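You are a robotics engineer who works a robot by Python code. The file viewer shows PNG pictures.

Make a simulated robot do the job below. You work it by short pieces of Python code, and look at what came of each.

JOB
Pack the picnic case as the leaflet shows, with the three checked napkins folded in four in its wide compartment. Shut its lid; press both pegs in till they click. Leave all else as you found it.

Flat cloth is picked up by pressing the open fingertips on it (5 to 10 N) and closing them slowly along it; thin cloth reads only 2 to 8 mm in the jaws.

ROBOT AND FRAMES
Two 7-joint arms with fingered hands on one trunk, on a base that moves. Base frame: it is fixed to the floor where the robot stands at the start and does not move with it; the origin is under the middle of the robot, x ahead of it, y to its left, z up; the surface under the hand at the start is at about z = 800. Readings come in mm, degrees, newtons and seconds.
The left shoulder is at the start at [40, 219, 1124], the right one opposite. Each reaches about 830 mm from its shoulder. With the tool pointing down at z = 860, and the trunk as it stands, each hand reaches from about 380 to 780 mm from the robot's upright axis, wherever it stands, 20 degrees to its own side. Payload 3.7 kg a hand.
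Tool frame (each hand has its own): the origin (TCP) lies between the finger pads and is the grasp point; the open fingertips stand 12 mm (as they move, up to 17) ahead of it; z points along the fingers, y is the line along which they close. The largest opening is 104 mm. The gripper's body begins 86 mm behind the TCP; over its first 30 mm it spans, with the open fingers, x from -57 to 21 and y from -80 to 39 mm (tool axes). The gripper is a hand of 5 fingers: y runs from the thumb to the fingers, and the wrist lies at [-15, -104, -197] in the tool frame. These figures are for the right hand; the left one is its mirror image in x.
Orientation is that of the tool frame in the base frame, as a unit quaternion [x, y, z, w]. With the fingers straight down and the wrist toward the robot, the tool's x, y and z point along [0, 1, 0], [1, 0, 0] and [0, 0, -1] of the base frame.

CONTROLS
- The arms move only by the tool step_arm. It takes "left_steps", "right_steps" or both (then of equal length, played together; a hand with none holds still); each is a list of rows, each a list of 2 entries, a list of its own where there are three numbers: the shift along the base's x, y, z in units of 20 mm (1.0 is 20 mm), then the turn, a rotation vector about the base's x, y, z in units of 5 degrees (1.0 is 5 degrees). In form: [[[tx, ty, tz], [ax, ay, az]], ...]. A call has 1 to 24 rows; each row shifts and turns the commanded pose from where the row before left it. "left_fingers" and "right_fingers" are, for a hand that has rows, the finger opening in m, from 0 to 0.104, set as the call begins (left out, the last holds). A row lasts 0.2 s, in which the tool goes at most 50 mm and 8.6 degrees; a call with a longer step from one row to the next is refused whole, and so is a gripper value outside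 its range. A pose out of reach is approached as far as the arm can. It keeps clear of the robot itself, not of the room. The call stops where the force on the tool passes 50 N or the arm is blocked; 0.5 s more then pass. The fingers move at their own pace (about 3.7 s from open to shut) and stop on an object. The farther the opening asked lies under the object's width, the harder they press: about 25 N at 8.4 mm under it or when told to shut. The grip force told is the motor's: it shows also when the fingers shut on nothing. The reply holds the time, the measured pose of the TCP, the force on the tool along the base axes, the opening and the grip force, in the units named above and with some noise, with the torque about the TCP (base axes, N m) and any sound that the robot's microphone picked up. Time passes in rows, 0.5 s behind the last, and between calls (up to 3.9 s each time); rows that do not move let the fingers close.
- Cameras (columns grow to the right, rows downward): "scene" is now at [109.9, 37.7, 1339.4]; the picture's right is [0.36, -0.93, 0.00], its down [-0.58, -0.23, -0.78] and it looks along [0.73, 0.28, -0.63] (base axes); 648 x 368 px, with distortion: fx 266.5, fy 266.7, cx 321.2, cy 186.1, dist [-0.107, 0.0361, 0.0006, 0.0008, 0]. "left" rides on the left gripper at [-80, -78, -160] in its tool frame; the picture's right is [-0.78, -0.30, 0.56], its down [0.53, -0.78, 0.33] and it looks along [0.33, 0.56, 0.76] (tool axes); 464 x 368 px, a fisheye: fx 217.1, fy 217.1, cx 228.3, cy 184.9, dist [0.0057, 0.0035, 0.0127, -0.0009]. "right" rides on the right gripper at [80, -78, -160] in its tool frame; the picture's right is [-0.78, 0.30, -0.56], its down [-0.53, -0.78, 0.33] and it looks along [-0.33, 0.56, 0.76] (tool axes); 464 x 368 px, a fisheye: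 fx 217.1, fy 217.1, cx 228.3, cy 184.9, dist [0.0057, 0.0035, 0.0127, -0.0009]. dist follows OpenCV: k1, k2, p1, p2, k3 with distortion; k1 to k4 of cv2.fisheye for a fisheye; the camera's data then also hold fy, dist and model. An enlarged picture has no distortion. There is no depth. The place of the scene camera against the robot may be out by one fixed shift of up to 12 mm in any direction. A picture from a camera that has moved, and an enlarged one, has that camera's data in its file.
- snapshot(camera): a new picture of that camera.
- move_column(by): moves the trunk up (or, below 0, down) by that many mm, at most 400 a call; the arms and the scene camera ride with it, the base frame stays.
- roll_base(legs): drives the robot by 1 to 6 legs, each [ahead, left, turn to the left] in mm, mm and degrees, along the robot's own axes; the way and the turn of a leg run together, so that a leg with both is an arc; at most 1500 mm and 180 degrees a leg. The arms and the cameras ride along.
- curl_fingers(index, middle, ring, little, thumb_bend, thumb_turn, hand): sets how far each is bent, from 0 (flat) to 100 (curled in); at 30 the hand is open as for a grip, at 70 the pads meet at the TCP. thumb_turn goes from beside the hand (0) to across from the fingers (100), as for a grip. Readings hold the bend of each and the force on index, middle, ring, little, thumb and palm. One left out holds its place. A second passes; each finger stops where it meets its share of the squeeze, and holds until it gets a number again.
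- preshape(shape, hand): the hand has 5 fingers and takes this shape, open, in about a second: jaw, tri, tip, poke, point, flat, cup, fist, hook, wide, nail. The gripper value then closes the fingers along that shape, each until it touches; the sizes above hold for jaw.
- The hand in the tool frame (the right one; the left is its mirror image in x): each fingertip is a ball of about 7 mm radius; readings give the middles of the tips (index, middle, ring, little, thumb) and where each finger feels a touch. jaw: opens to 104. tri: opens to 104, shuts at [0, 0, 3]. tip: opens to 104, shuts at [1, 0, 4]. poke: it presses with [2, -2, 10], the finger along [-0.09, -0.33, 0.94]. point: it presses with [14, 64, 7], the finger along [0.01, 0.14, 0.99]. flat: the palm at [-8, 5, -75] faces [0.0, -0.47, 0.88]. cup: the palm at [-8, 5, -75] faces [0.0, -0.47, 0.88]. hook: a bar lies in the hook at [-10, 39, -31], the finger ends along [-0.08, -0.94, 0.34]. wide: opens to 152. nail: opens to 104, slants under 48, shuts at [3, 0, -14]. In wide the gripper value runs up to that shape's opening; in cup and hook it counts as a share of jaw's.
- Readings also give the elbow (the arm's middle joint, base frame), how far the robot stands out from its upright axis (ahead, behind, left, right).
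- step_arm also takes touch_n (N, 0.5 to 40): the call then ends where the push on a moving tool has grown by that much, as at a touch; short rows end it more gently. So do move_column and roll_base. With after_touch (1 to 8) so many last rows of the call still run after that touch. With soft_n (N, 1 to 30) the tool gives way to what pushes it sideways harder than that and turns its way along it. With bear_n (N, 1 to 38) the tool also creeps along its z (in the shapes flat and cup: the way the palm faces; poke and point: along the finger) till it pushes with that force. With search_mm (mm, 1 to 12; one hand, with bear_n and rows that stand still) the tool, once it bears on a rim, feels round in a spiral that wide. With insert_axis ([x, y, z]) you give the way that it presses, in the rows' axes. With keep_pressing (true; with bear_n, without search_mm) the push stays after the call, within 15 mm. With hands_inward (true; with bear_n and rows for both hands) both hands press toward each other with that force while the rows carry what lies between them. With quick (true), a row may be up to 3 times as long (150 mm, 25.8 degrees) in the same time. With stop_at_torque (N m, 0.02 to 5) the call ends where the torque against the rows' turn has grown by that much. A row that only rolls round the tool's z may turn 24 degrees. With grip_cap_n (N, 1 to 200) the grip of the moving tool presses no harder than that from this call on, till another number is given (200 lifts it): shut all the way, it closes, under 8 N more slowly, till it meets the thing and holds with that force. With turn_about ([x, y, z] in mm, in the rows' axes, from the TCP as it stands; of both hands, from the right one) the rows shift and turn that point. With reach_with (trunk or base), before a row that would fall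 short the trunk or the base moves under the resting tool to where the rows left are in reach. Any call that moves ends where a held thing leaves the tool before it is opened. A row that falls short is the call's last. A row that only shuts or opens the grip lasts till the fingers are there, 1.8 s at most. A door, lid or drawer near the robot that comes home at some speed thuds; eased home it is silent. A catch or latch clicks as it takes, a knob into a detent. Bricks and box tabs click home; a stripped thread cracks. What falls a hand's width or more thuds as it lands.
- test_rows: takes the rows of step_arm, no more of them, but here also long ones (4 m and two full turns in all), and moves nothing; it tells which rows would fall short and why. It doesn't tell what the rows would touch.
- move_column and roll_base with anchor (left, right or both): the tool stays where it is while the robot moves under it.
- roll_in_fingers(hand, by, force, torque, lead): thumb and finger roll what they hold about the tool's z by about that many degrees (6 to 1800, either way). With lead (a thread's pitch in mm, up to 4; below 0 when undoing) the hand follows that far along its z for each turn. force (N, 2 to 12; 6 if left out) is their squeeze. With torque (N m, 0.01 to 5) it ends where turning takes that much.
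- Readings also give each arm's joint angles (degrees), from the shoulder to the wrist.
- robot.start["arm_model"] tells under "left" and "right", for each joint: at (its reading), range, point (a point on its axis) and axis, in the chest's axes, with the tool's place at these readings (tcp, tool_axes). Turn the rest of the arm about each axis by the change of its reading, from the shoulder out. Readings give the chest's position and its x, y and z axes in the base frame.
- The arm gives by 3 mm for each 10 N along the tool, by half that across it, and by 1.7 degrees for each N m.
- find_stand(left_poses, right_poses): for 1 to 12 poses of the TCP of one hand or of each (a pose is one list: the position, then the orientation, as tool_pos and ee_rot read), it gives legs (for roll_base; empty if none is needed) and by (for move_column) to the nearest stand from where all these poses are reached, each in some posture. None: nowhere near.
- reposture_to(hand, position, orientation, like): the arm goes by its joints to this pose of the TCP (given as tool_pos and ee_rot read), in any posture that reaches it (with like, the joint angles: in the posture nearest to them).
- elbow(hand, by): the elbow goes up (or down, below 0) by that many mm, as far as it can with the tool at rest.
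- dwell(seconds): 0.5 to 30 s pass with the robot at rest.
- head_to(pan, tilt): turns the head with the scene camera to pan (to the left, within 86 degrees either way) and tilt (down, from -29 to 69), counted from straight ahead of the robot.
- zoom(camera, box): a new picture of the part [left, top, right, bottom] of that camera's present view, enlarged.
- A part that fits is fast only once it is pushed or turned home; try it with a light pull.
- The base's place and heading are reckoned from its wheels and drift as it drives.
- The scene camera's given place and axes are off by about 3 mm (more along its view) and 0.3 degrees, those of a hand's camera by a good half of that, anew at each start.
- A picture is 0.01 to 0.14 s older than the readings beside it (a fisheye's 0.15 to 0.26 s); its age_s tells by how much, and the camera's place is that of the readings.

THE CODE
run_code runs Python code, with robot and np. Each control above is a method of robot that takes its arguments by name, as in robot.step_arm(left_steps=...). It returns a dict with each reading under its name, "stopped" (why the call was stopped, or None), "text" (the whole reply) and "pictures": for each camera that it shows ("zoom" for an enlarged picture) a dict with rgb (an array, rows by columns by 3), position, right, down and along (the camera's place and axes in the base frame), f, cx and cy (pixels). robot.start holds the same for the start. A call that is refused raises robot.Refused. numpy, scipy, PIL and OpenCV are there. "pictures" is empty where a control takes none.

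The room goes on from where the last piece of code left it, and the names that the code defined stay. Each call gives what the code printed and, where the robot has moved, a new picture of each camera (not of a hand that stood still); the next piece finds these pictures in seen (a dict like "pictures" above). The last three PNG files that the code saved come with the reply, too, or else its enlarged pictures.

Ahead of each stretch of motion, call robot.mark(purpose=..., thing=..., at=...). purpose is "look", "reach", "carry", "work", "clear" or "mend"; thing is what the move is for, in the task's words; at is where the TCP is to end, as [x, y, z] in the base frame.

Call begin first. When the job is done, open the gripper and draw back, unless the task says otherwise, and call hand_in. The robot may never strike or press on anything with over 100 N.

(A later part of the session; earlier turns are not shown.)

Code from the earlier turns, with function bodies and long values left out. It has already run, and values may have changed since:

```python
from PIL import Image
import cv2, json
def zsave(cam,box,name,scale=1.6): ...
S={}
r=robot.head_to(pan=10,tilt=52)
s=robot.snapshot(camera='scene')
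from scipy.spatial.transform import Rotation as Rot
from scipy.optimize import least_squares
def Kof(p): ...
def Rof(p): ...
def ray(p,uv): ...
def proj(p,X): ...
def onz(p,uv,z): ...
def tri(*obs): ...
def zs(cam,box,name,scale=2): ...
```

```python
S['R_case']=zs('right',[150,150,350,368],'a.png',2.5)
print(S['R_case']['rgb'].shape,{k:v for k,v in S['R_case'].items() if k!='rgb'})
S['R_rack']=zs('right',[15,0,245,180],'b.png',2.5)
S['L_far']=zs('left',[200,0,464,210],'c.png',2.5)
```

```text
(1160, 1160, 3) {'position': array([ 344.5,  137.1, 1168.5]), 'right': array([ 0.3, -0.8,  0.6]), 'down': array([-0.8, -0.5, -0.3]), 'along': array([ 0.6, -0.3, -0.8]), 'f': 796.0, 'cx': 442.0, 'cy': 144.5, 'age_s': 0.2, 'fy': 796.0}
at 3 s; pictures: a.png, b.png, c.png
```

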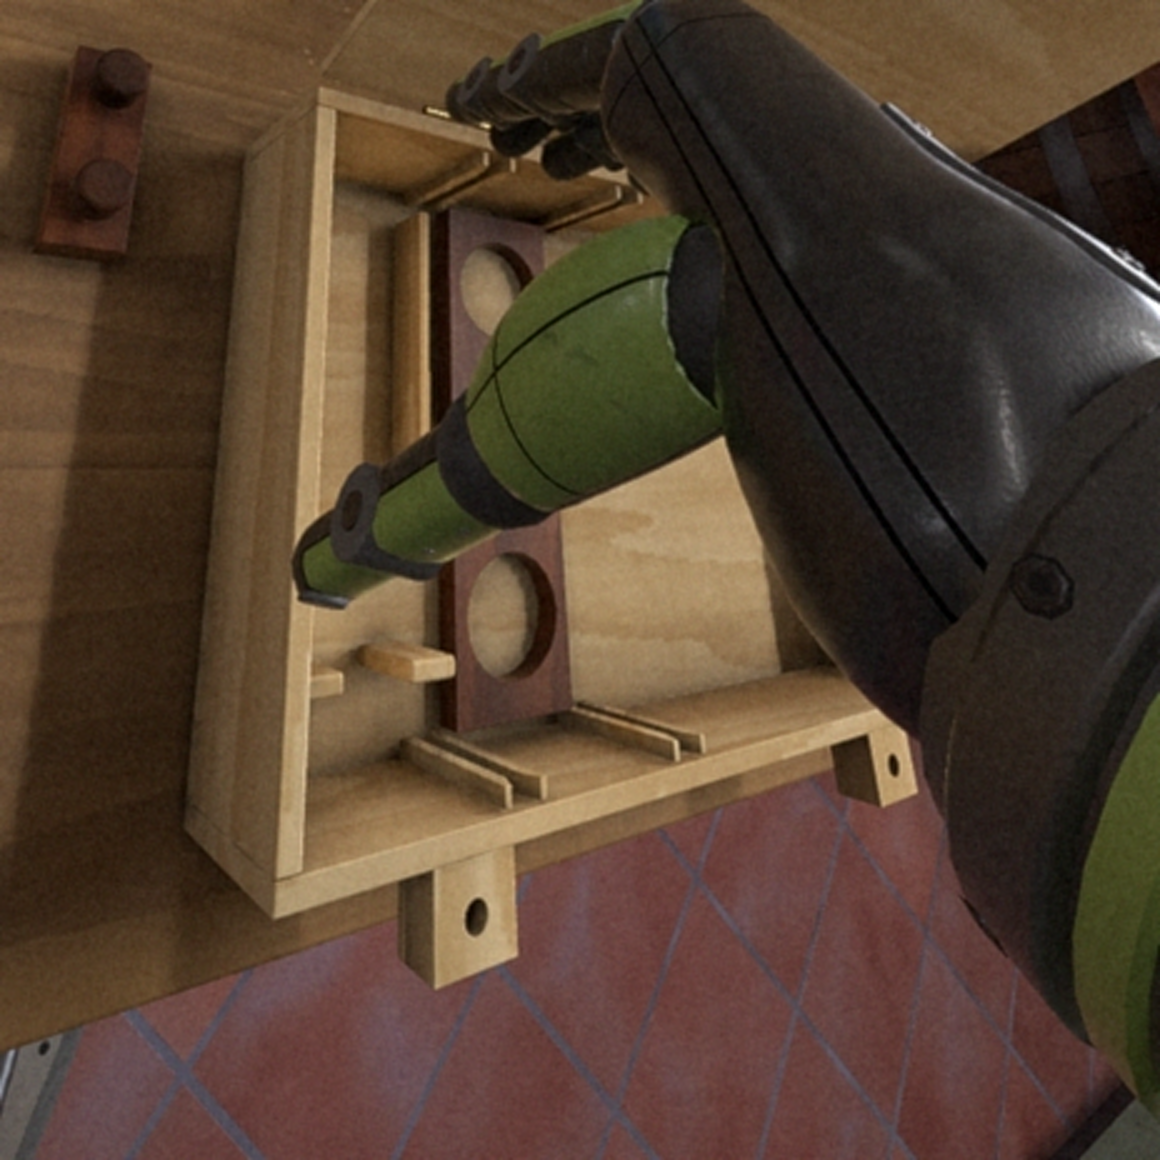

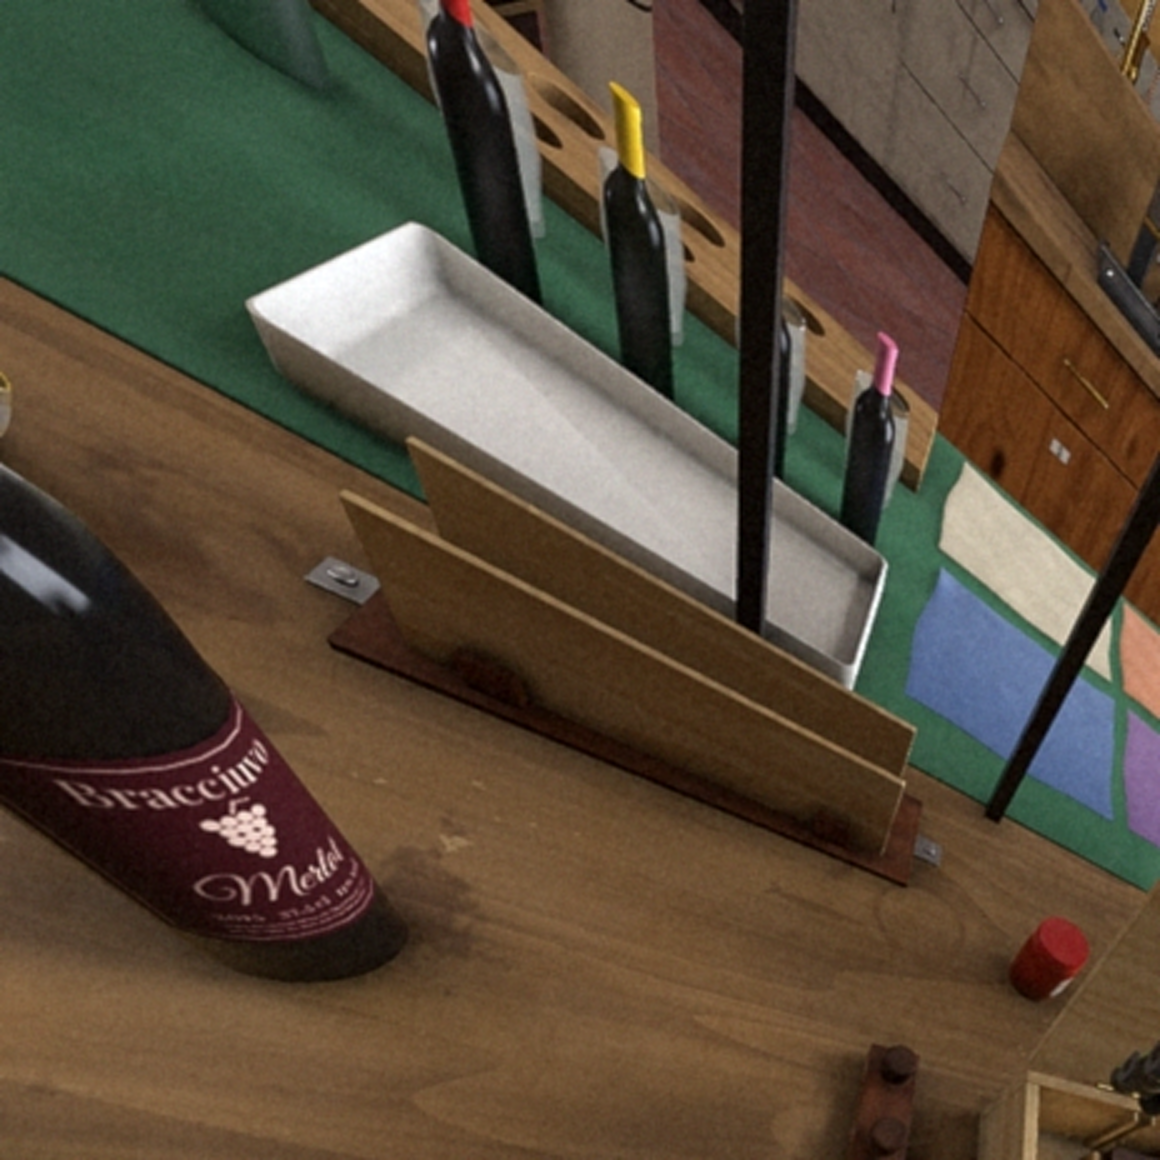

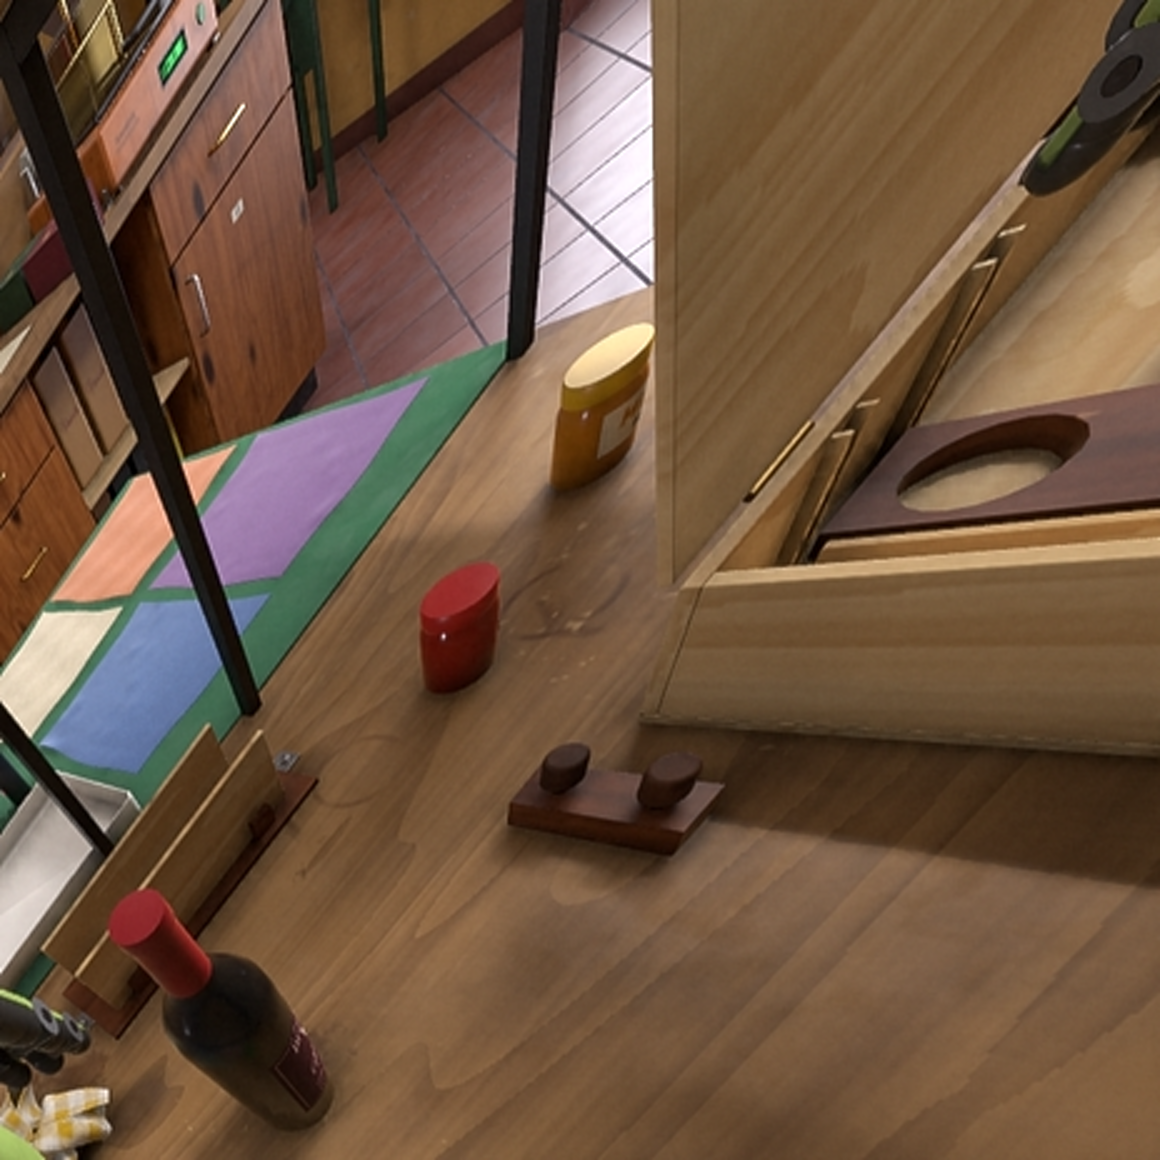

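```python
c1,Rc,Rr,Lf,rk,n1=S['case1'],S['R_case'],S['R_rack'],S['L_far'],S['rack1'],S['nap1']
def T(name,*o):
    X,e=tri(*o); print(name,X,e); return X
T('FL top',(c1,(301,615)),(Rc,(276,917)))
T('FL bot',(c1,(280,680)),(Rc,(185,829)))
T('holeL',(c1,(482,619)),(Rc,(476,916)))
T('holeR',(c1,(1026,508)),(Rc,(894,766)))
T('BL top',(Rc,(320,88)),(Lf,(681,591)),(Rr,(1030,1072)))
T('BL inner',(Rc,(337,111)),(c1,(182,167)))
T('peg far',(rk,(940,483)),(Rc,(122,70)),(Lf,(567,757)))
T('peg near',(rk,(959,570)),(Rc,(105,184)),(Lf,(673,770)))
T('red top',(Rr,(1062,942)),(Lf,(460,592)))
T('bottle top',(rk,(97,159)),(Lf,(137,918)))
T('div1 L',(rk,(286,217)),(Rr,(342,493)))
T('div1 R',(rk,(810,154)),(Rr,(905,783)),(Lf,(262,731)))
T('div2 L',(rk,(300,143)),(Rr,(408,440)),(Lf,(43,949)))
T('div2 R',(rk,(799,88)),(Rr,(915,729)),(Lf,(210,724)))
T('bracket',(rk,(887,229)),(Rr,(931,850)),(Lf,(286,761)))
print('yellow',onz(Lf,(609,357),865),onz(Lf,(609,357),855))
print('table corners',onz(c1,(1110,608),800),onz(n1,(355,100),800),onz(n1,(70,670),800),onz(n1,(700,728),800),onz(Lf,(516,357),800),onz(Lf,(251,713),800),onz(Rr,(993,819),800))
T('green top',(n1,(538,399)),(S['start_left'],(351,265.5)))
```

```text
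FL top [283.  -26.6 883.8] [2.4 2.4]
FL bot [283.1 -26.7 800.7] [1.6 1.6]
holeL [ 295.  -100.4  883.8] [2.8 2.8]
holeR [ 390.3 -338.6  886. ] [5.4 5.4]
BL top [540.   74.1 883.5] [2.1 4.  2. ]
BL inner [545.2  60.9 868.1] [2.4 2.4]
peg far [514.6 142.7 844.9] [3.7 4.6 1.9]
peg near [468.8 123.6 843.3] [2.6 3.3 1.6]
red top [672.1  96.9 870.7] [3.2 3.2]
bottle top [ 434.9  386.7 1034.3] [0.4 0.4]
div1 L [580.7 465.9 892.6] [4.3 4.3]
div1 R [684.9 247.1 880.1] [3.7 6.2 2.7]
div2 L [640.9 495.4 885.4] [4.2 4.7 1.6]
div2 R [738.  268.9 881.4] [4.9 6.9 2.2]
bracket [724.8 224.  806.7] [4.  7.2 3.2]
yellow [769.1 -78.3 865. ] [784.7 -92.7 855. ]
table corners [ 389.6 -426.7  800. ] [598. 802. 800.] [ 93.8 601.3 800. ] [132.1 210.7 800. ] [ 977.6 -173.8  800. ] [823.5 207.9 800. ] [834.8 209.6 800. ]
green top [290.3 378.3 857.3] [0.4 0.4]
at 3 s; pictures: none, as the robot has not moved
```

```python
def virt(p,look,up=(0,0,1),fov=70,size=(1100,800),name=None):
    a=np.array(look,float)-p['position']; a/=np.linalg.norm(a)
    r=np.cross(a,up); r/=np.linalg.norm(r); d=np.cross(a,r)
    f=size[0]/2/np.tan(np.radians(fov/2))
    q=dict(position=p['position'],right=r,down=d,along=a,f=f,cx=size[0]/2,cy=size[1]/2)
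    xx,yy=np.meshgrid(np.arange(size[0]),np.arange(size[1]))
    V=((xx-q['cx'])/f)[...,None]*r+((yy-q['cy'])/f)[...,None]*d+a
    uv=proj(p,p['position']+V.reshape(-1,3)*100).reshape(size[1],size[0],2).astype(np.float32)
    q['rgb']=cv2.remap(p['rgb'],uv[...,0],uv[...,1],cv2.INTER_CUBIC)
    if name: Image.fromarray(q['rgb']).save(name)
    return q
def up(p,scale,name=None):
    p=dict(p); h,w=p['rgb'].shape[:2]
    p['rgb']=cv2.resize(p['rgb'],(int(w*scale),int(h*scale)),interpolation=cv2.INTER_CUBIC)
    p['fy']=p.get('fy',p['f'])*scale; p['f']*=scale; p['cx']=(p['cx']+.5)*scale-.5; p['cy']=(p['cy']+.5)*scale-.5
    if name: Image.fromarray(p['rgb']).save(name)
    return p
L0=up(S['start_left'],3,'a.png'); R0=up(S['start_right'],3,'b.png'); S0=up(S['start_scene'],2.2,'c.png')
```

```text
at 3 s; pictures: a.png, b.png, c.png
```

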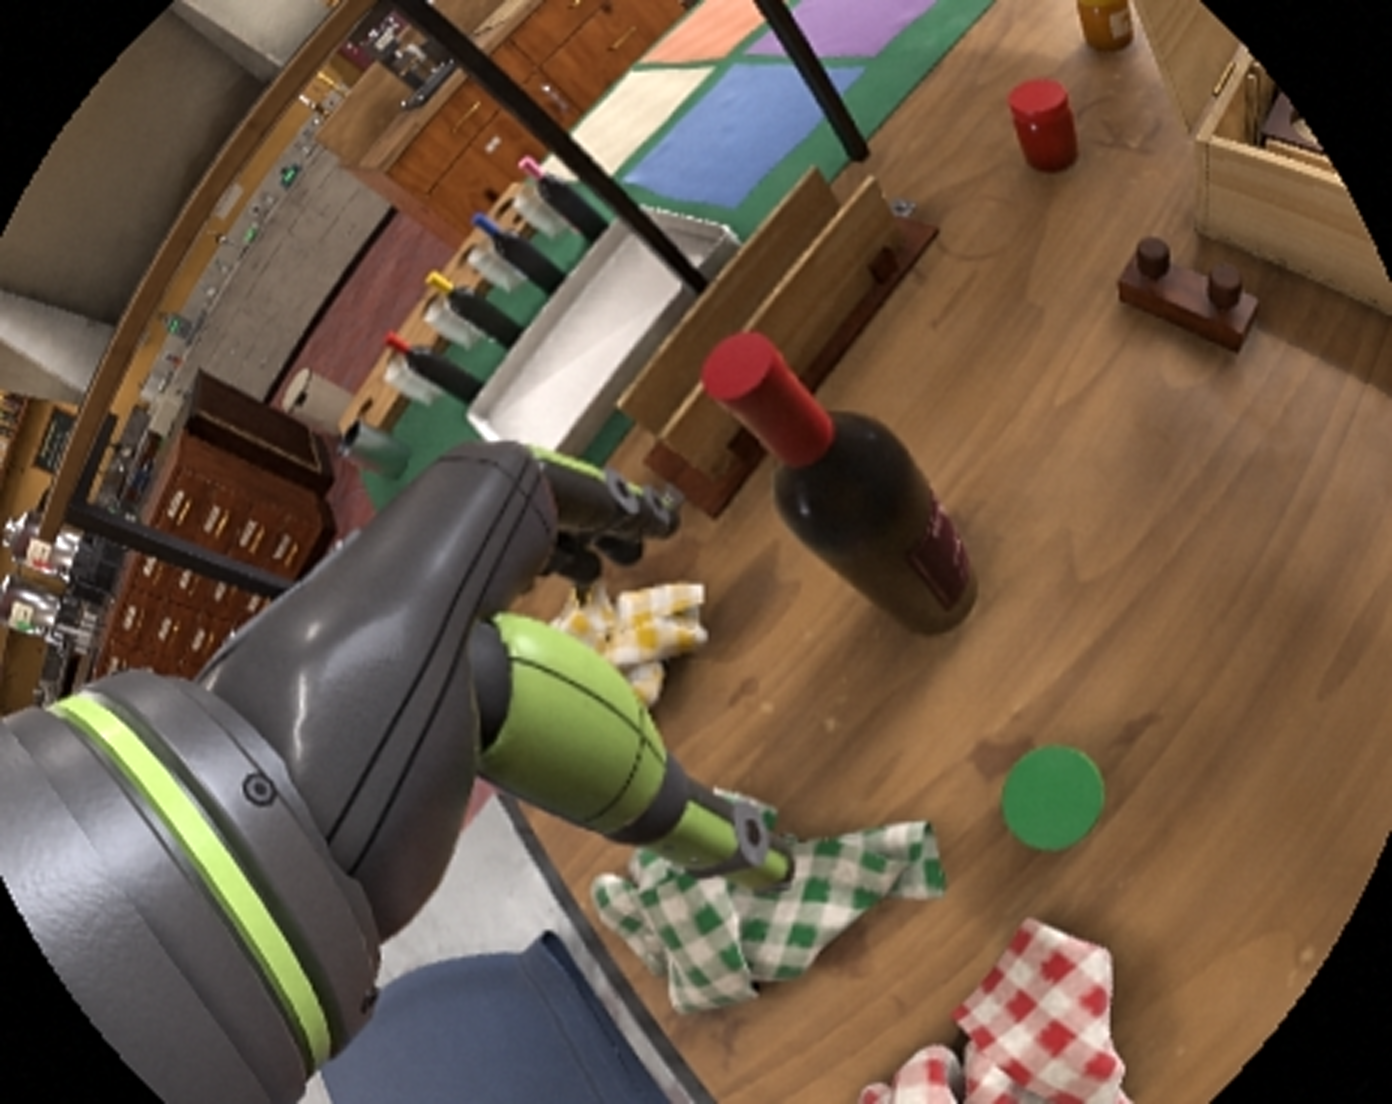

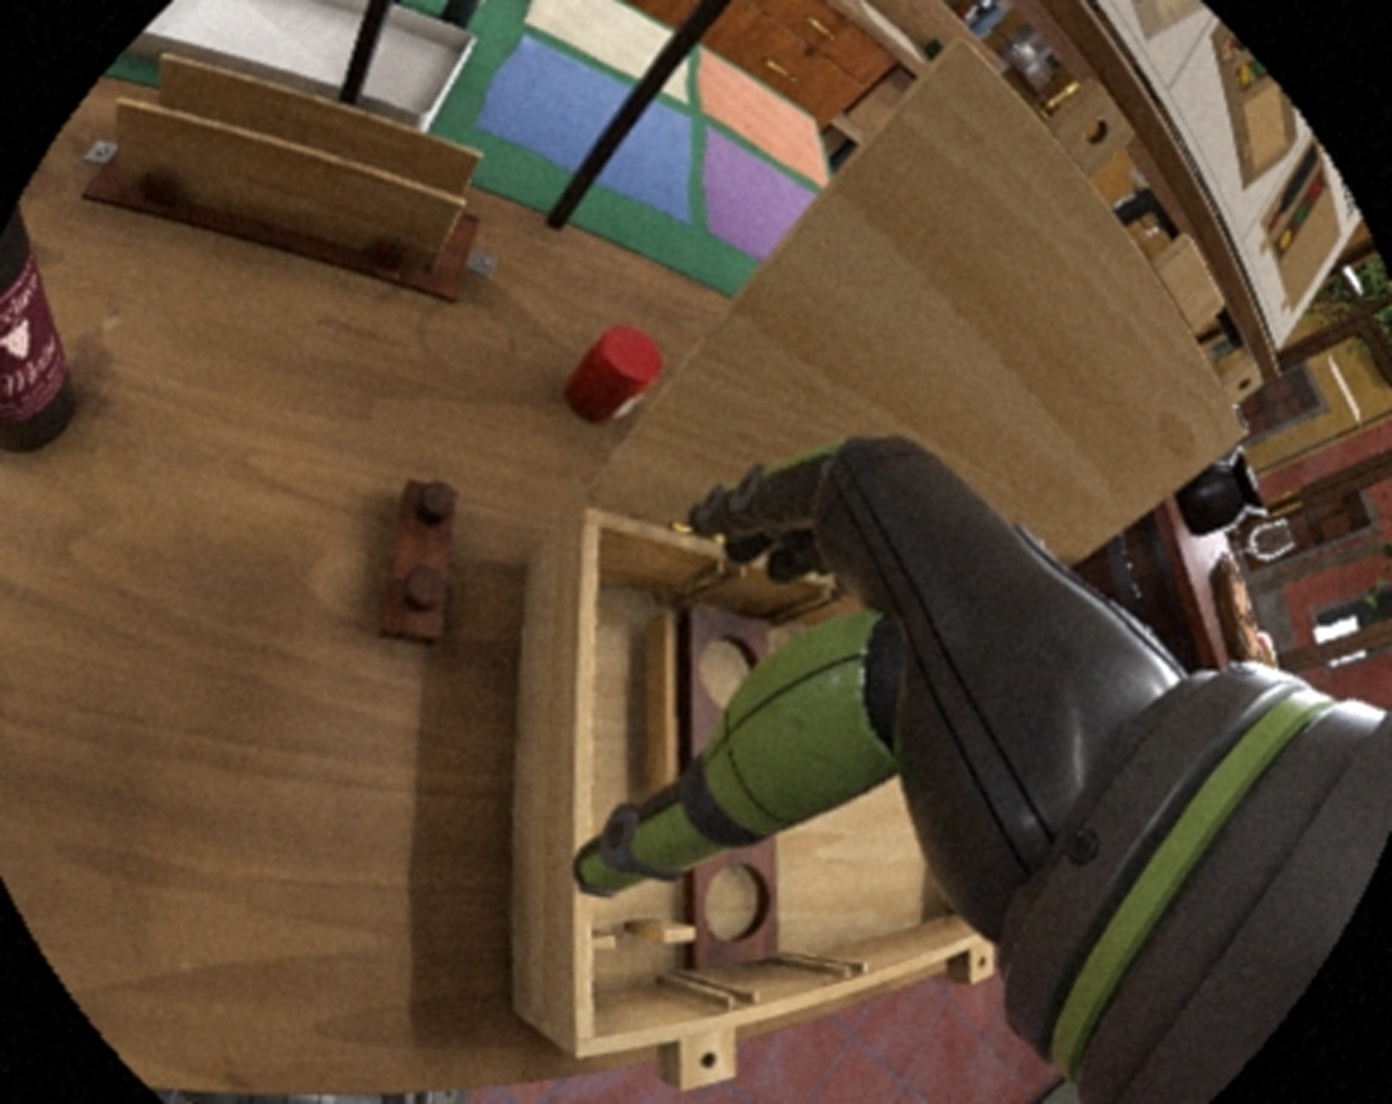

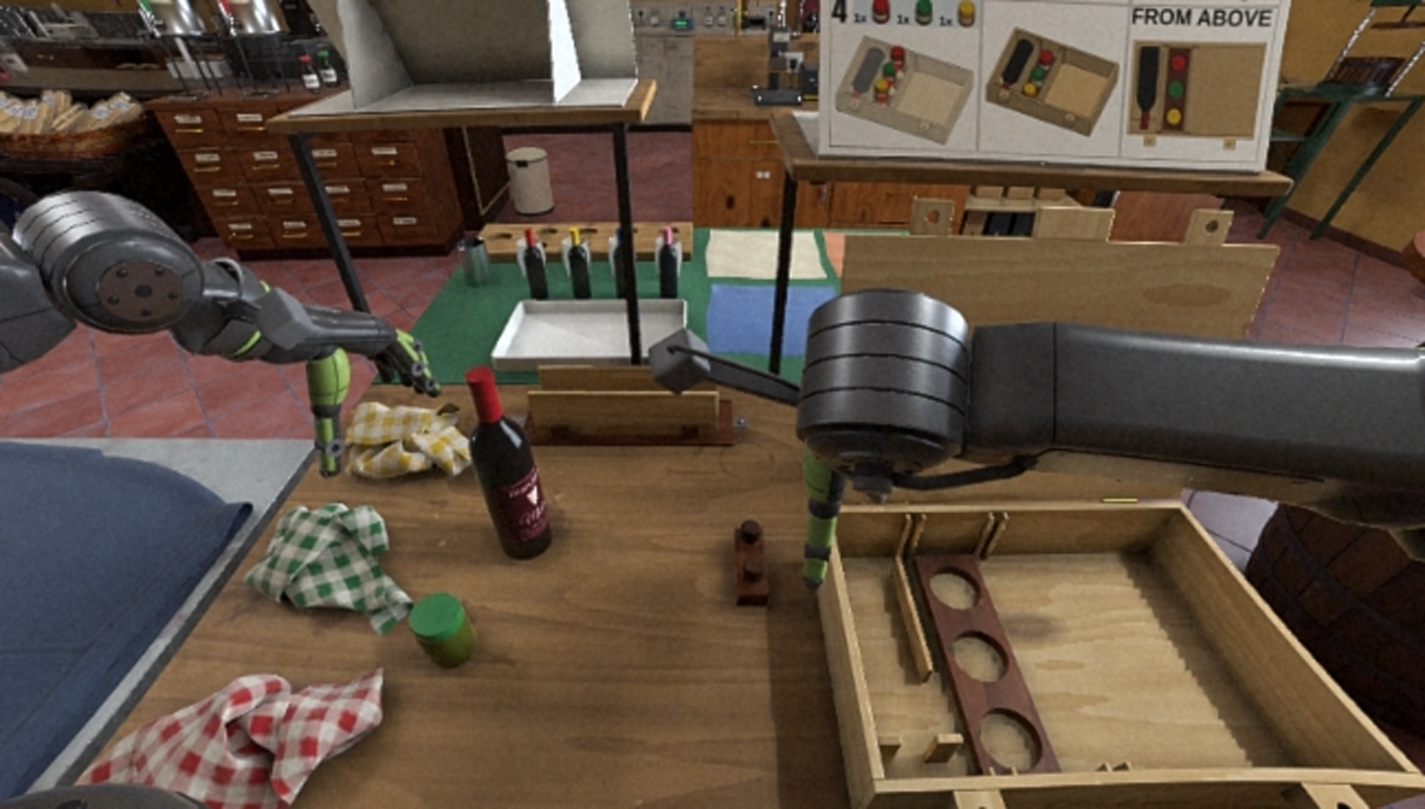

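```python
st=r
def toolR(st,h): return Rot.from_quat(st[h+'_ee_rot']).as_matrix()
def tipsW(st,h): return np.array(st[h+'_tool_pos'])+np.array(st[h+'_fingertips'])@toolR(st,h).T
print(proj(c1,tipsW(st,'right')),proj(n1,tipsW(st,'left')))
print(proj(Rc,tipsW(st,'right')),proj(L0,tipsW(st,'left')))
for p,n in ((c1,'s'),(rk,'s'),(n1,'s'),(S0,'s'),(Rc,'r'),(Rr,'r'),(R0,'r'),(Lf,'l'),(L0,'l'),(S['lid_top'],'s'),(S['leaf'],'s'),(S['t1'],'s')): p['cam']=n
obs={
'FLt':[(c1,(301,615)),(Rc,(276,917))],
'FLb':[(c1,(280,680)),(Rc,(185,829))],
'hL':[(c1,(482,619)),(Rc,(476,916))],
'hR':[(c1,(1026,508)),(Rc,(894,766))],
'BLt':[(Rc,(320,88)),(Lf,(681,591)),(Rr,(1030,1072))],
'pf':[(rk,(940,483)),(Rc,(122,70)),(Lf,(567,757))],
'pn':[(rk,(959,570)),(Rc,(105,184)),(Lf,(673,770))],
'red':[(Rr,(1062,942)),(Lf,(460,592))],
'bot':[(rk,(97,159)),(Lf,(137,918))],
'd1L':[(rk,(286,217)),(Rr,(342,493))],
'd1R':[(rk,(810,154)),(Rr,(905,783)),(Lf,(262,731))],
'd2L':[(rk,(300,143)),(Rr,(408,440)),(Lf,(43,949))],
'd2R':[(rk,(799,88)),(Rr,(915,729)),(Lf,(210,724))],
'br':[(rk,(887,229)),(Rr,(931,850)),(Lf,(286,761))],
'green':[(n1,(538,399)),(L0,(1053,797))],
'spot':[(rk,(432,486)),(Rr,(452,843))],
'rackFR':[(rk,(876,293)),(Rr,(906,885)),(Lf,(319,780))],
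'pegblk':[(rk,(935,671)),(Lf,(672,855))],
'lugL':[(c1,(455,660)),(Rc,(436,989))],
'lugL2':[(c1,(532,645)),(Rc,(518,957))],
'lidTL':[(S0,(845,236)),(R0,(962,37))],
'lidhole':[(S0,(932,216)),(R0,(1098,130))],
'lidTR':[(S0,(1279,245)),(R0,(1245,432))],
}
def adj(p,c):
    q=dict(p); R=Rof(p)@Rot.from_rotvec(np.radians(c[3:6])).as_matrix()
    q['position']=p['position']+c[:3]; q['right'],q['down'],q['along']=R.T; return q
names=list(obs)
def res(x):
    C={'s':x[:6],'r':x[6:12],'l':x[12:18]}; out=[]
    for i,n in enumerate(names):
        X=x[18+3*i:21+3*i]
        for p,uv in obs[n]:
            q=adj(p,C[p['cam']]); v=ray(q,uv); d=X-q['position']; out+=list((d-v*(d@v))/1.0)
    out+=list(x[:3]/8)+list(x[3:6]/.3)+list(x[6:9]/3)+list(x[9:12]/.4)+list(x[12:15]/3)+list(x[15:18]/.4)
    g=lambda n:x[18+3*names.index(n):21+3*names.index(n)]
    out+=[(g('FLb')[2]-g('spot')[2])/1,(g('pegblk')[2]-g('spot')[2])/1,(g('FLt')[2]-g('BLt')[2]),(g('FLt')[2]-g('hR')[2])/1.5,(g('hL')[2]-g('hR')[2]),g('d1L')[2]-g('d1R')[2],g('d2L')[2]-g('d1R')[2],g('d2R')[2]-g('d1R')[2]]
    return np.array(out)
x0=np.r_[np.zeros(18),np.concatenate([tri(*obs[n])[0] for n in names])]
sol=least_squares(res,x0,loss='soft_l1'); x=sol.x
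print(np.round(x[:18].reshape(3,6),2).tolist(),sol.cost)
P={n:x[18+3*i:21+3*i] for i,n in enumerate(names)}
CAL={'s':x[:6].copy(),'r':x[6:12].copy(),'l':x[12:18].copy()}
d=P['hR']-P['hL']; print('yaw',np.degrees(np.arctan2(d[0],-d[1]))); d=P['BLt']-P['FLt']; print(np.degrees(np.arctan2(d[1],d[0])))
th=np.radians(21.5); 
def uvz(X): X=np.array(X); return np.array([np.cos(th)*X[...,0]+np.sin(th)*X[...,1],-np.sin(th)*X[...,0]+np.cos(th)*X[...,1],X[...,2]]).T
for n in names: print(n,P[n],uvz(P[n]),tri(*[(adj(p,CAL[p['cam']]),uv) for p,uv in obs[n]])[1])
print(proj(adj(c1,CAL['s']),tipsW(st,'right'))[4],proj(adj(n1,CAL['s']),tipsW(st,'left'))[4])
```

```text
[[172.9  46. ]
 [211.3  50.8]
 [249.9  47.9]
 [288.7  19.4]
 [142.3 246.6]] [[444.9  81.4]
 [424.6  80.1]
 [399.5  70.8]
 [352.2  46.7]
 [296.2 214.9]]
[[465.1 104.7]
 [508.5 135.4]
 [559.7 161.8]
 [642.7 174.7]
 [324.6 554.2]] [[662.4 521.7]
 [628.9 547.7]
 [588.2 565. ]
 [522.6 580.8]
 [769.  863.8]]
[[2.23, 0.75, 2.55, 0.16, -0.13, -0.14], [0.27, -0.51, -4.09, -0.32, -0.07, 0.26], [-0.58, 0.41, 2.88, 0.21, -0.09, 0.03]] 9.844010525695847
yaw 21.57669588319869
21.45546005136734
FLt [284.4 -23.3 888. ] [ 256.1 -125.9  888. ] [0.2 0.2]
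FLb [284.2 -23.1 807.3] [ 255.9 -125.6  807.3] [0.5 0.5]
hL [295.8 -95.9 888.3] [ 240.1 -197.7  888.3] [0.2 0.2]
hR [ 389.5 -332.7  888.4] [ 240.4 -452.3  888.4] [0.3 0.3]
BLt [534.9  75.2 887.7] [ 525.3 -126.1  887.7] [0.5 0.2 0.4]
pf [511.9 143.3 851.3] [528.8 -54.3 851.3] [1.  0.9 0.7]
pn [466.5 124.7 850. ] [479.8 -55.  850. ] [0.4 0.5 0.3]
red [670.1  95.8 871.6] [ 658.6 -156.5  871.6] [0.7 0.7]
bot [ 434.4  386.7 1039.1] [ 545.9  200.6 1039.1] [0.3 0.3]
d1L [590.5 475.6 884.3] [723.8 226.1 884.3] [0.3 0.3]
d1R [682.3 246.3 884.2] [725.1 -20.8 884.2] [0.6 0.1 0.7]
d2L [645.3 497.6 884.3] [782.7 226.5 884.3] [0.5 0.9 0.4]
d2R [736.6 268.2 884.3] [783.7 -20.4 884.3] [0.4 0.4 0.1]
br [721.2 223.5 811.9] [753.  -56.4 811.9] [0.4 1.1 1. ]
green [291.6 378.9 862.3] [410.2 245.7 862.3] [0.1 0.1]
spot [504.3 389.2 807.2] [611.9 177.3 807.2] [0.1 0.1]
rackFR [673.2 218.2 809.8] [706.3 -43.7 809.8] [1.3 1.1 0.5]
pegblk [443.2 132.  807.2] [460.8 -39.6 807.2] [0.3 0.3]
lugL [276.9 -85.4 888.3] [ 226.4 -181.   888.3] [0.3 0.3]
lugL2 [ 288.6 -116.   888.3] [ 226.  -213.7  888.3] [0.3 0.3]
lidTL [ 595.1  103.8 1153. ] [ 591.7 -121.5 1153. ] [0.1 0.1]
lidhole [ 626.2   37.6 1169.9] [ 596.4 -194.6 1169.9] [0.6 0.6]
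lidTR [ 746.9 -267.7 1153.8] [ 596.8 -522.8 1153.8] [0.2 0.2]
[145.7 258.8] [301.3 221.7]
at 3 s; pictures: none, as the robot has not moved
```

```python
A=lambda p: adj(p,CAL[p['cam']])
def TT(name,*o):
    X,e=tri(*[(A(p),uv) for p,uv in o]); print(name,uvz(X),e); return X
TT('Rshelf FR',(S0,(1292,180)),(R0,(1278,372)))
TT('Lshelf FL',(S0,(270,122)),(L0,(42,535)))
LF=up(S['leaf'],2.2,'a.png'); LF['cam']='s'
for z in (1170,1190,1210): print(z,uvz(onz(A(S0),[(268,118),(640,110),(657,80),(792,166),(1292,177),(770,112)],z)).tolist())
zt=807
print('posts',uvz(onz(A(Lf),[(516,357),(251,713)],zt)))
print('yellow',uvz(onz(A(Lf),(609,357),871)),uvz(onz(A(Lf),(609,357),862)),'bottom left',uvz(onz(A(Lf),[(565,489),(631,450)],zt)))
print('red',uvz(onz(A(Lf),(460,592),871)),uvz(onz(A(Lf),(460,592),862)),uvz(onz(A(Lf),[(440,692),(495,655)],zt)), uvz(onz(A(Rr),(1062,942),862)))
print('table',uvz(onz(A(c1),(1110,608),zt)),uvz(onz(A(n1),[(355,100),(70,670),(700,728)],zt)))
t1=up(S['t1'],2); t1['cam']='s'
print('floor',uvz(onz(A(t1),[(1130,430),(1030,350),(1240,400),(835,648),(640,675)],0)))
print('corners',uvz(onz(A(c1),[(1140,447),(806,67),(314,592),(1121,434),(804,79),(182,167)],888)))
```

```text
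Rshelf FR [ 637.5 -538.9 1200. ] [0.4 0.4]
Lshelf FL [ 881.2  545.7 1196.2] [1.1 1.1]
1170 [[1049.9449753318536, 669.8169301574962, 1170.0], [1020.813081447838, 91.85262919908422, 1170.0], [1289.602901504156, 87.07210483882255, 1170.0], [737.5605544794928, -91.95570354996428, 1170.0], [756.9858397060442, -660.0074615315075, 1170.0], [1008.0993586295642, -92.61092489220727, 1170.0]]
1190 [[941.5935291328033, 591.2880036228828, 1190.0], [915.8501387967526, 80.55016216593219, 1190.0], [1153.3754189455767, 76.32568897832596, 1190.0], [665.5443950490102, -81.8783320410223, 1190.0], [682.7102100134337, -583.8566172503638, 1190.0], [904.6152245670684, -82.45734069857912, 1190.0]]
1210 [[833.2420829337528, 512.7590770882695, 1210.0], [810.8871961456673, 69.24769513278028, 1210.0], [1017.1479363869971, 65.57927311782936, 1210.0], [593.5282356185276, -71.80096053208032, 1210.0], [608.434580320823, -507.70577296922033, 1210.0], [801.1310905045725, -72.30375650495102, 1210.0]]
posts [[ 843.3 -516.8  807. ]
 [ 840.1 -106.9  807. ]]
yellow [ 685.  -351.9  871. ] [ 693.4 -369.3  862. ] bottom left [[ 692.8 -335.6  807. ]
 [ 664.9 -362.9  807. ]]
red [ 659.9 -157.9  871. ] [ 667.5 -169.6  862. ] [[ 664.4 -141.3  807. ]
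 [ 644.8 -176.7  807. ]] [ 667.  -161.2  862. ]
table [ 210.8 -535.7  807. ] [[848.6 526.5 807. ]
 [308.  521.2 807. ]
 [202.6 146.3 807. ]]
floor [[  605.2 -1665.5     0. ]
 [  958.9 -1550.3     0. ]
 [  629.8 -2124.1     0. ]
 [  242.8  -502.8     0. ]
 [  281.    -52.2     0. ]]
corners [[ 257.5 -524.8  888. ]
 [ 525.2 -526.   888. ]
 [ 264.6 -133.8  888. ]
 [ 265.2 -521.4  888. ]
 [ 515.6 -518.5  888. ]
 [ 516.  -135.6  888. ]]
at 3 s; pictures: a.png
```

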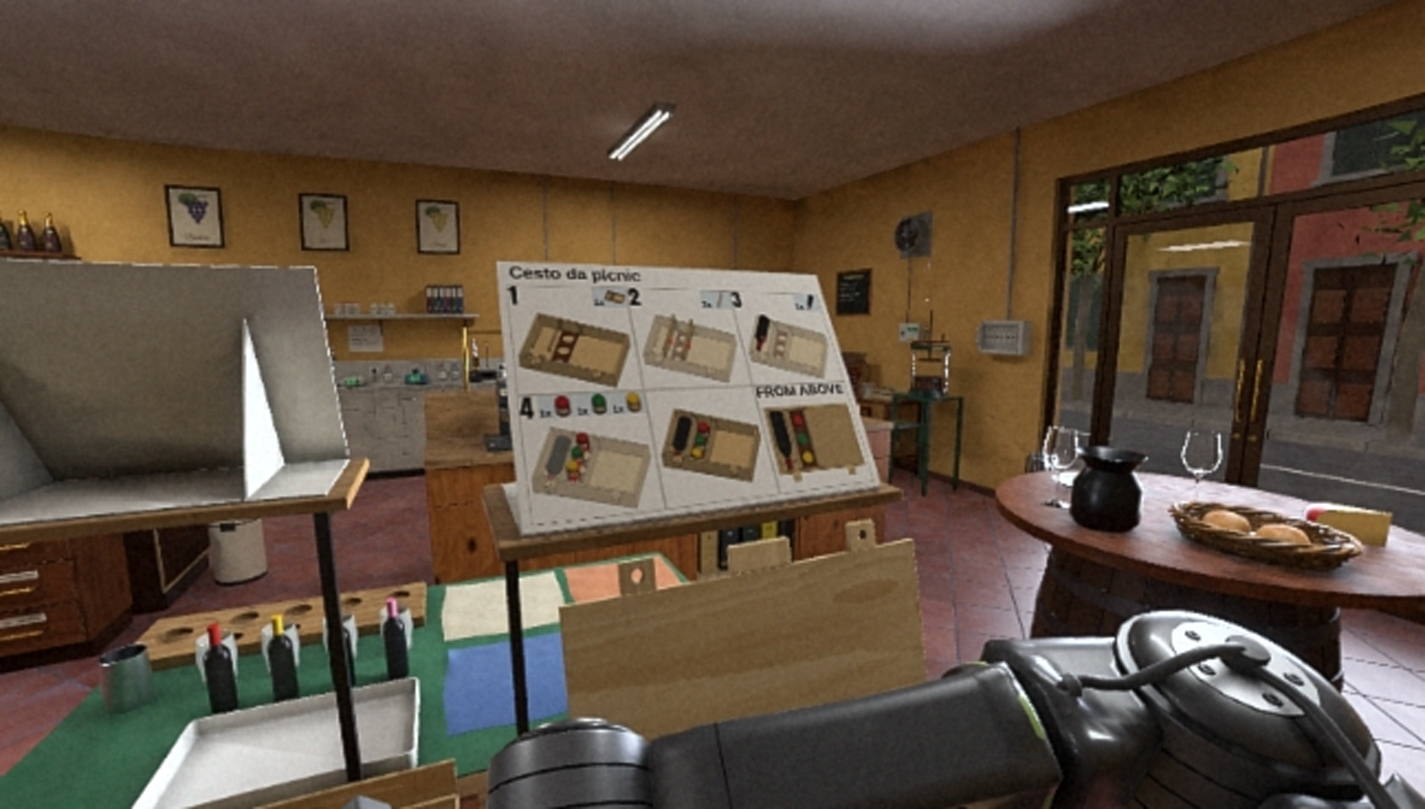

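```python
c2=zs('scene',[330,143,440,205],'a.png'); c2['cam']='s'
c3=zs('scene',[345,215,470,285],'b.png'); c3['cam']='s'
b1=zs('scene',[100,100,280,205],'c.png'); b1['cam']='s'
```

```text
at 3 s; pictures: a.png, b.png, c.png
```

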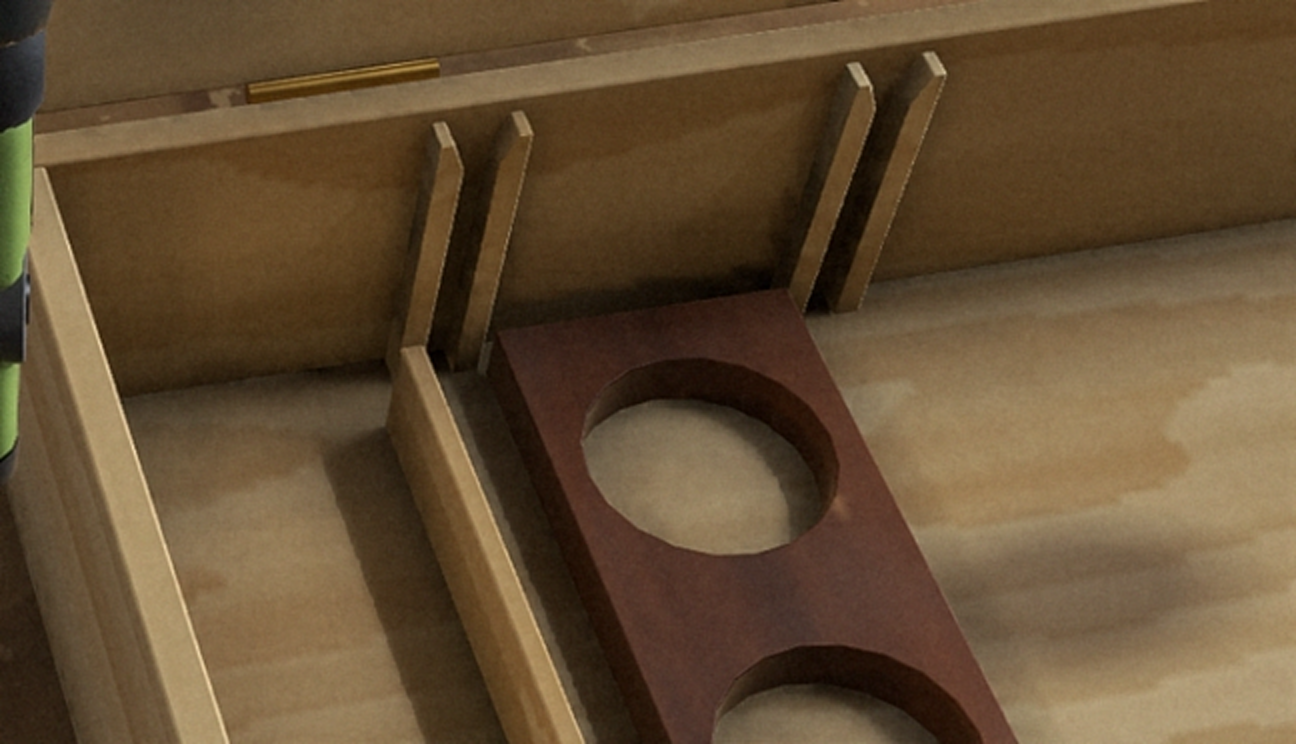

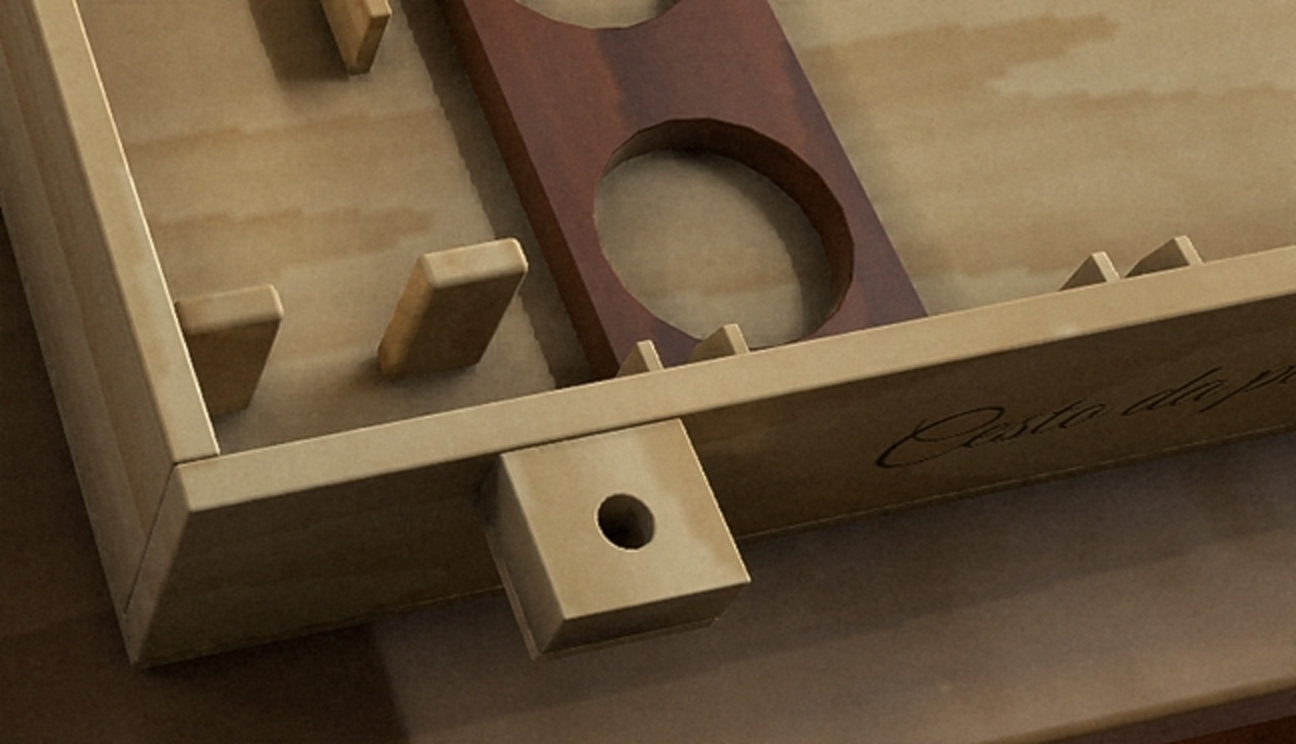

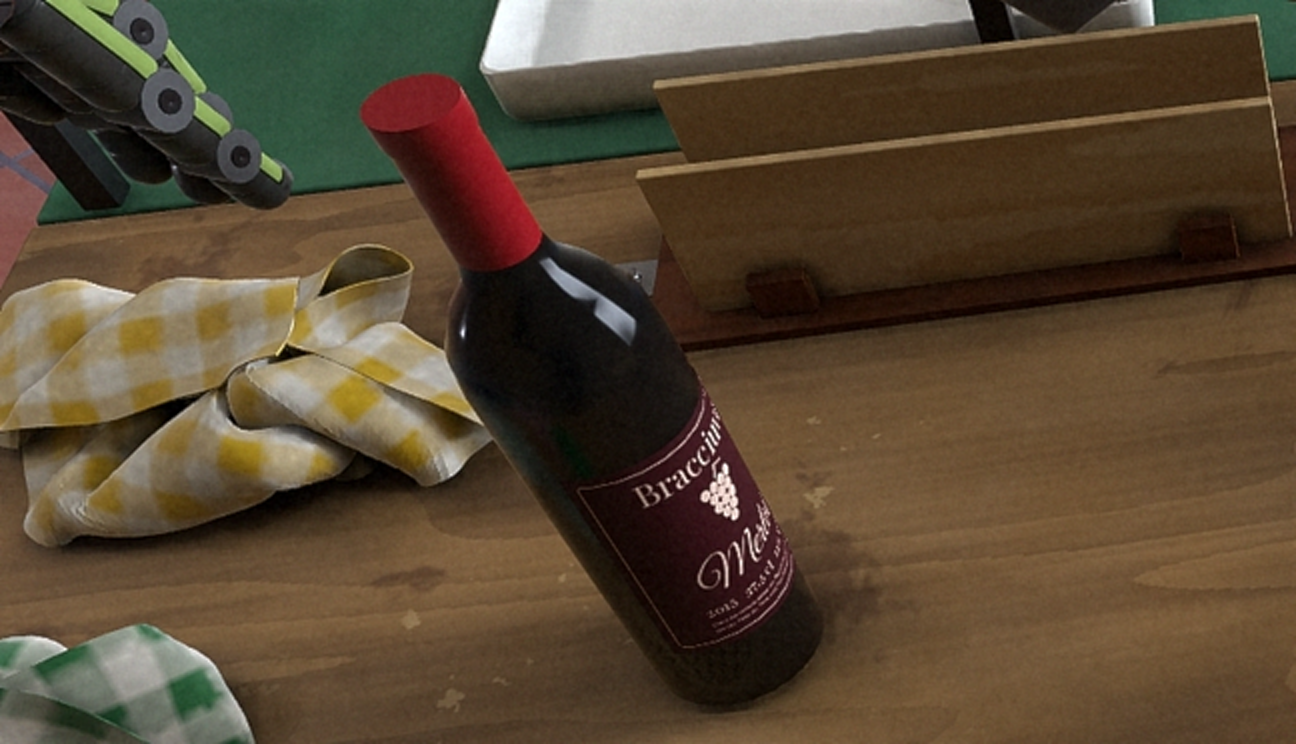

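```python
TT('rib f1a',(c3,(645,342)),(Rc,(508,782)))
TT('rib f1b',(c3,(730,325)),(Rc,(543,776)))
TT('rib f2a',(c3,(1100,252)),(Rc,(676,738)))
TT('rib f2b',(c3,(1181,237)),(Rc,(702,734)))
print('back ribs',uvz(onz(A(c2),[(444,140),(523,130),(860,82),(937,70)],884)))
TT('post R far-right',(c3,(518,238)),(Rc,(453,655)))
TT('post R near-left',(c3,(430,288)),(Rc,(415,682)))
TT('post L far-right',(c3,(274,285)),(Rc,(343,672)))
TT('rail far',(c2,(424,346)),(Rc,(430,212)))
print('post bottom',uvz(onz(A(c3),[(388,378),(480,362),(352,73),(368,72)],815)),'floor',uvz(onz(A(c2),[(125,397),(1000,262)],815)))
TT('hole3',(c3,(724,233)),(Rc,(511,615)))
TT('hole1',(c2,(710,456)),(Lf,(992,462)))
print('holes',uvz(onz(A(c1),[(413,268),(462,376),(521,502)],829)), uvz(onz(A(c3),[(594,215),(854,250)],829)))
print('peg hole',uvz(onz(A(c3),[(598,520),(655,522)],888)))
def xyz(U): U=np.array(U,float); return np.array([np.cos(th)*U[...,0]-np.sin(th)*U[...,1],np.sin(th)*U[...,0]+np.cos(th)*U[...,1],U[...,2]]).T
def prof(p,axis,pts):
    for uv in pts:
        v=ray(p,uv); o=p['position']; t=((axis[:2]-o[:2])@v[:2])/(v[:2]@v[:2]); X=o+t*v
        print(uv,'r',round(np.linalg.norm(X[:2]-axis[:2]),1),'z',round(X[2]-807,1))
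prof(A(b1),P['bot'],[(360,112),(460,85),(395,165),(485,135),(458,262),(542,235),(447,345),(640,285),(490,435),(700,375),(580,563),(765,500),(665,680),(820,618)])
g1=zs('scene',[135,205,200,260],'a.png'); g1['cam']='s'
```

```text
rib f1a [ 271.7 -216.1  883.4] [0.2 0.2]
rib f1b [ 271.2 -231.6  884.7] [0. 0.]
rib f2a [ 272.  -304.6  884.1] [0.4 0.4]
rib f2b [ 271.4 -319.9  885.1] [0.3 0.3]
back ribs [[ 512.3 -214.9  884. ]
 [ 511.9 -231.3  884. ]
 [ 511.8 -303.2  884. ]
 [ 512.1 -320.   884. ]]
post R far-right [ 307.5 -212.5  855.4] [0.2 0.2]
post R near-left [ 300.6 -192.3  857. ] [0.8 0.8]
post L far-right [ 307.3 -162.8  855.5] [0. 0.]
rail far [ 499.8 -214.   836.5] [0.7 0.7]
post bottom [[ 300.6 -191.5  815. ]
 [ 300.2 -211.3  815. ]
 [ 370.5 -208.   815. ]
 [ 370.1 -211.6  815. ]] floor [[ 515.1 -154.   815. ]
 [ 515.7 -356.3  815. ]]
hole3 [ 313.8 -267.8  824.2] [0.4 0.4]
hole1 [ 465.4 -265.9  828.6] [0.4 0.4]
holes [[ 465.4 -265.4  829. ]
 [ 388.3 -264.7  829. ]
 [ 311.4 -264.9  829. ]] [[ 321.1 -240.9  829. ]
 [ 303.2 -290.4  829. ]]
peg hole [[ 241.  -193.2  888. ]
 [ 238.8 -202.6  888. ]]
(360, 112) r 11.3 z 234.9
(460, 85) r 12.8 z 232.7
(395, 165) r 11.1 z 218.0
(485, 135) r 12.0 z 217.1
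(458, 262) r 10.9 z 184.5
(542, 235) r 11.7 z 182.6
(447, 345) r 25.3 z 161.7
(640, 285) r 28.4 z 155.7
(490, 435) r 29.5 z 127.4
(700, 375) r 31.4 z 116.5
(580, 563) r 29.1 z 66.4
(765, 500) r 30.8 z 56.7
(665, 680) r 28.0 z -0.6
(820, 618) r 28.2 z -8.4
at 3 s; pictures: a.png
```

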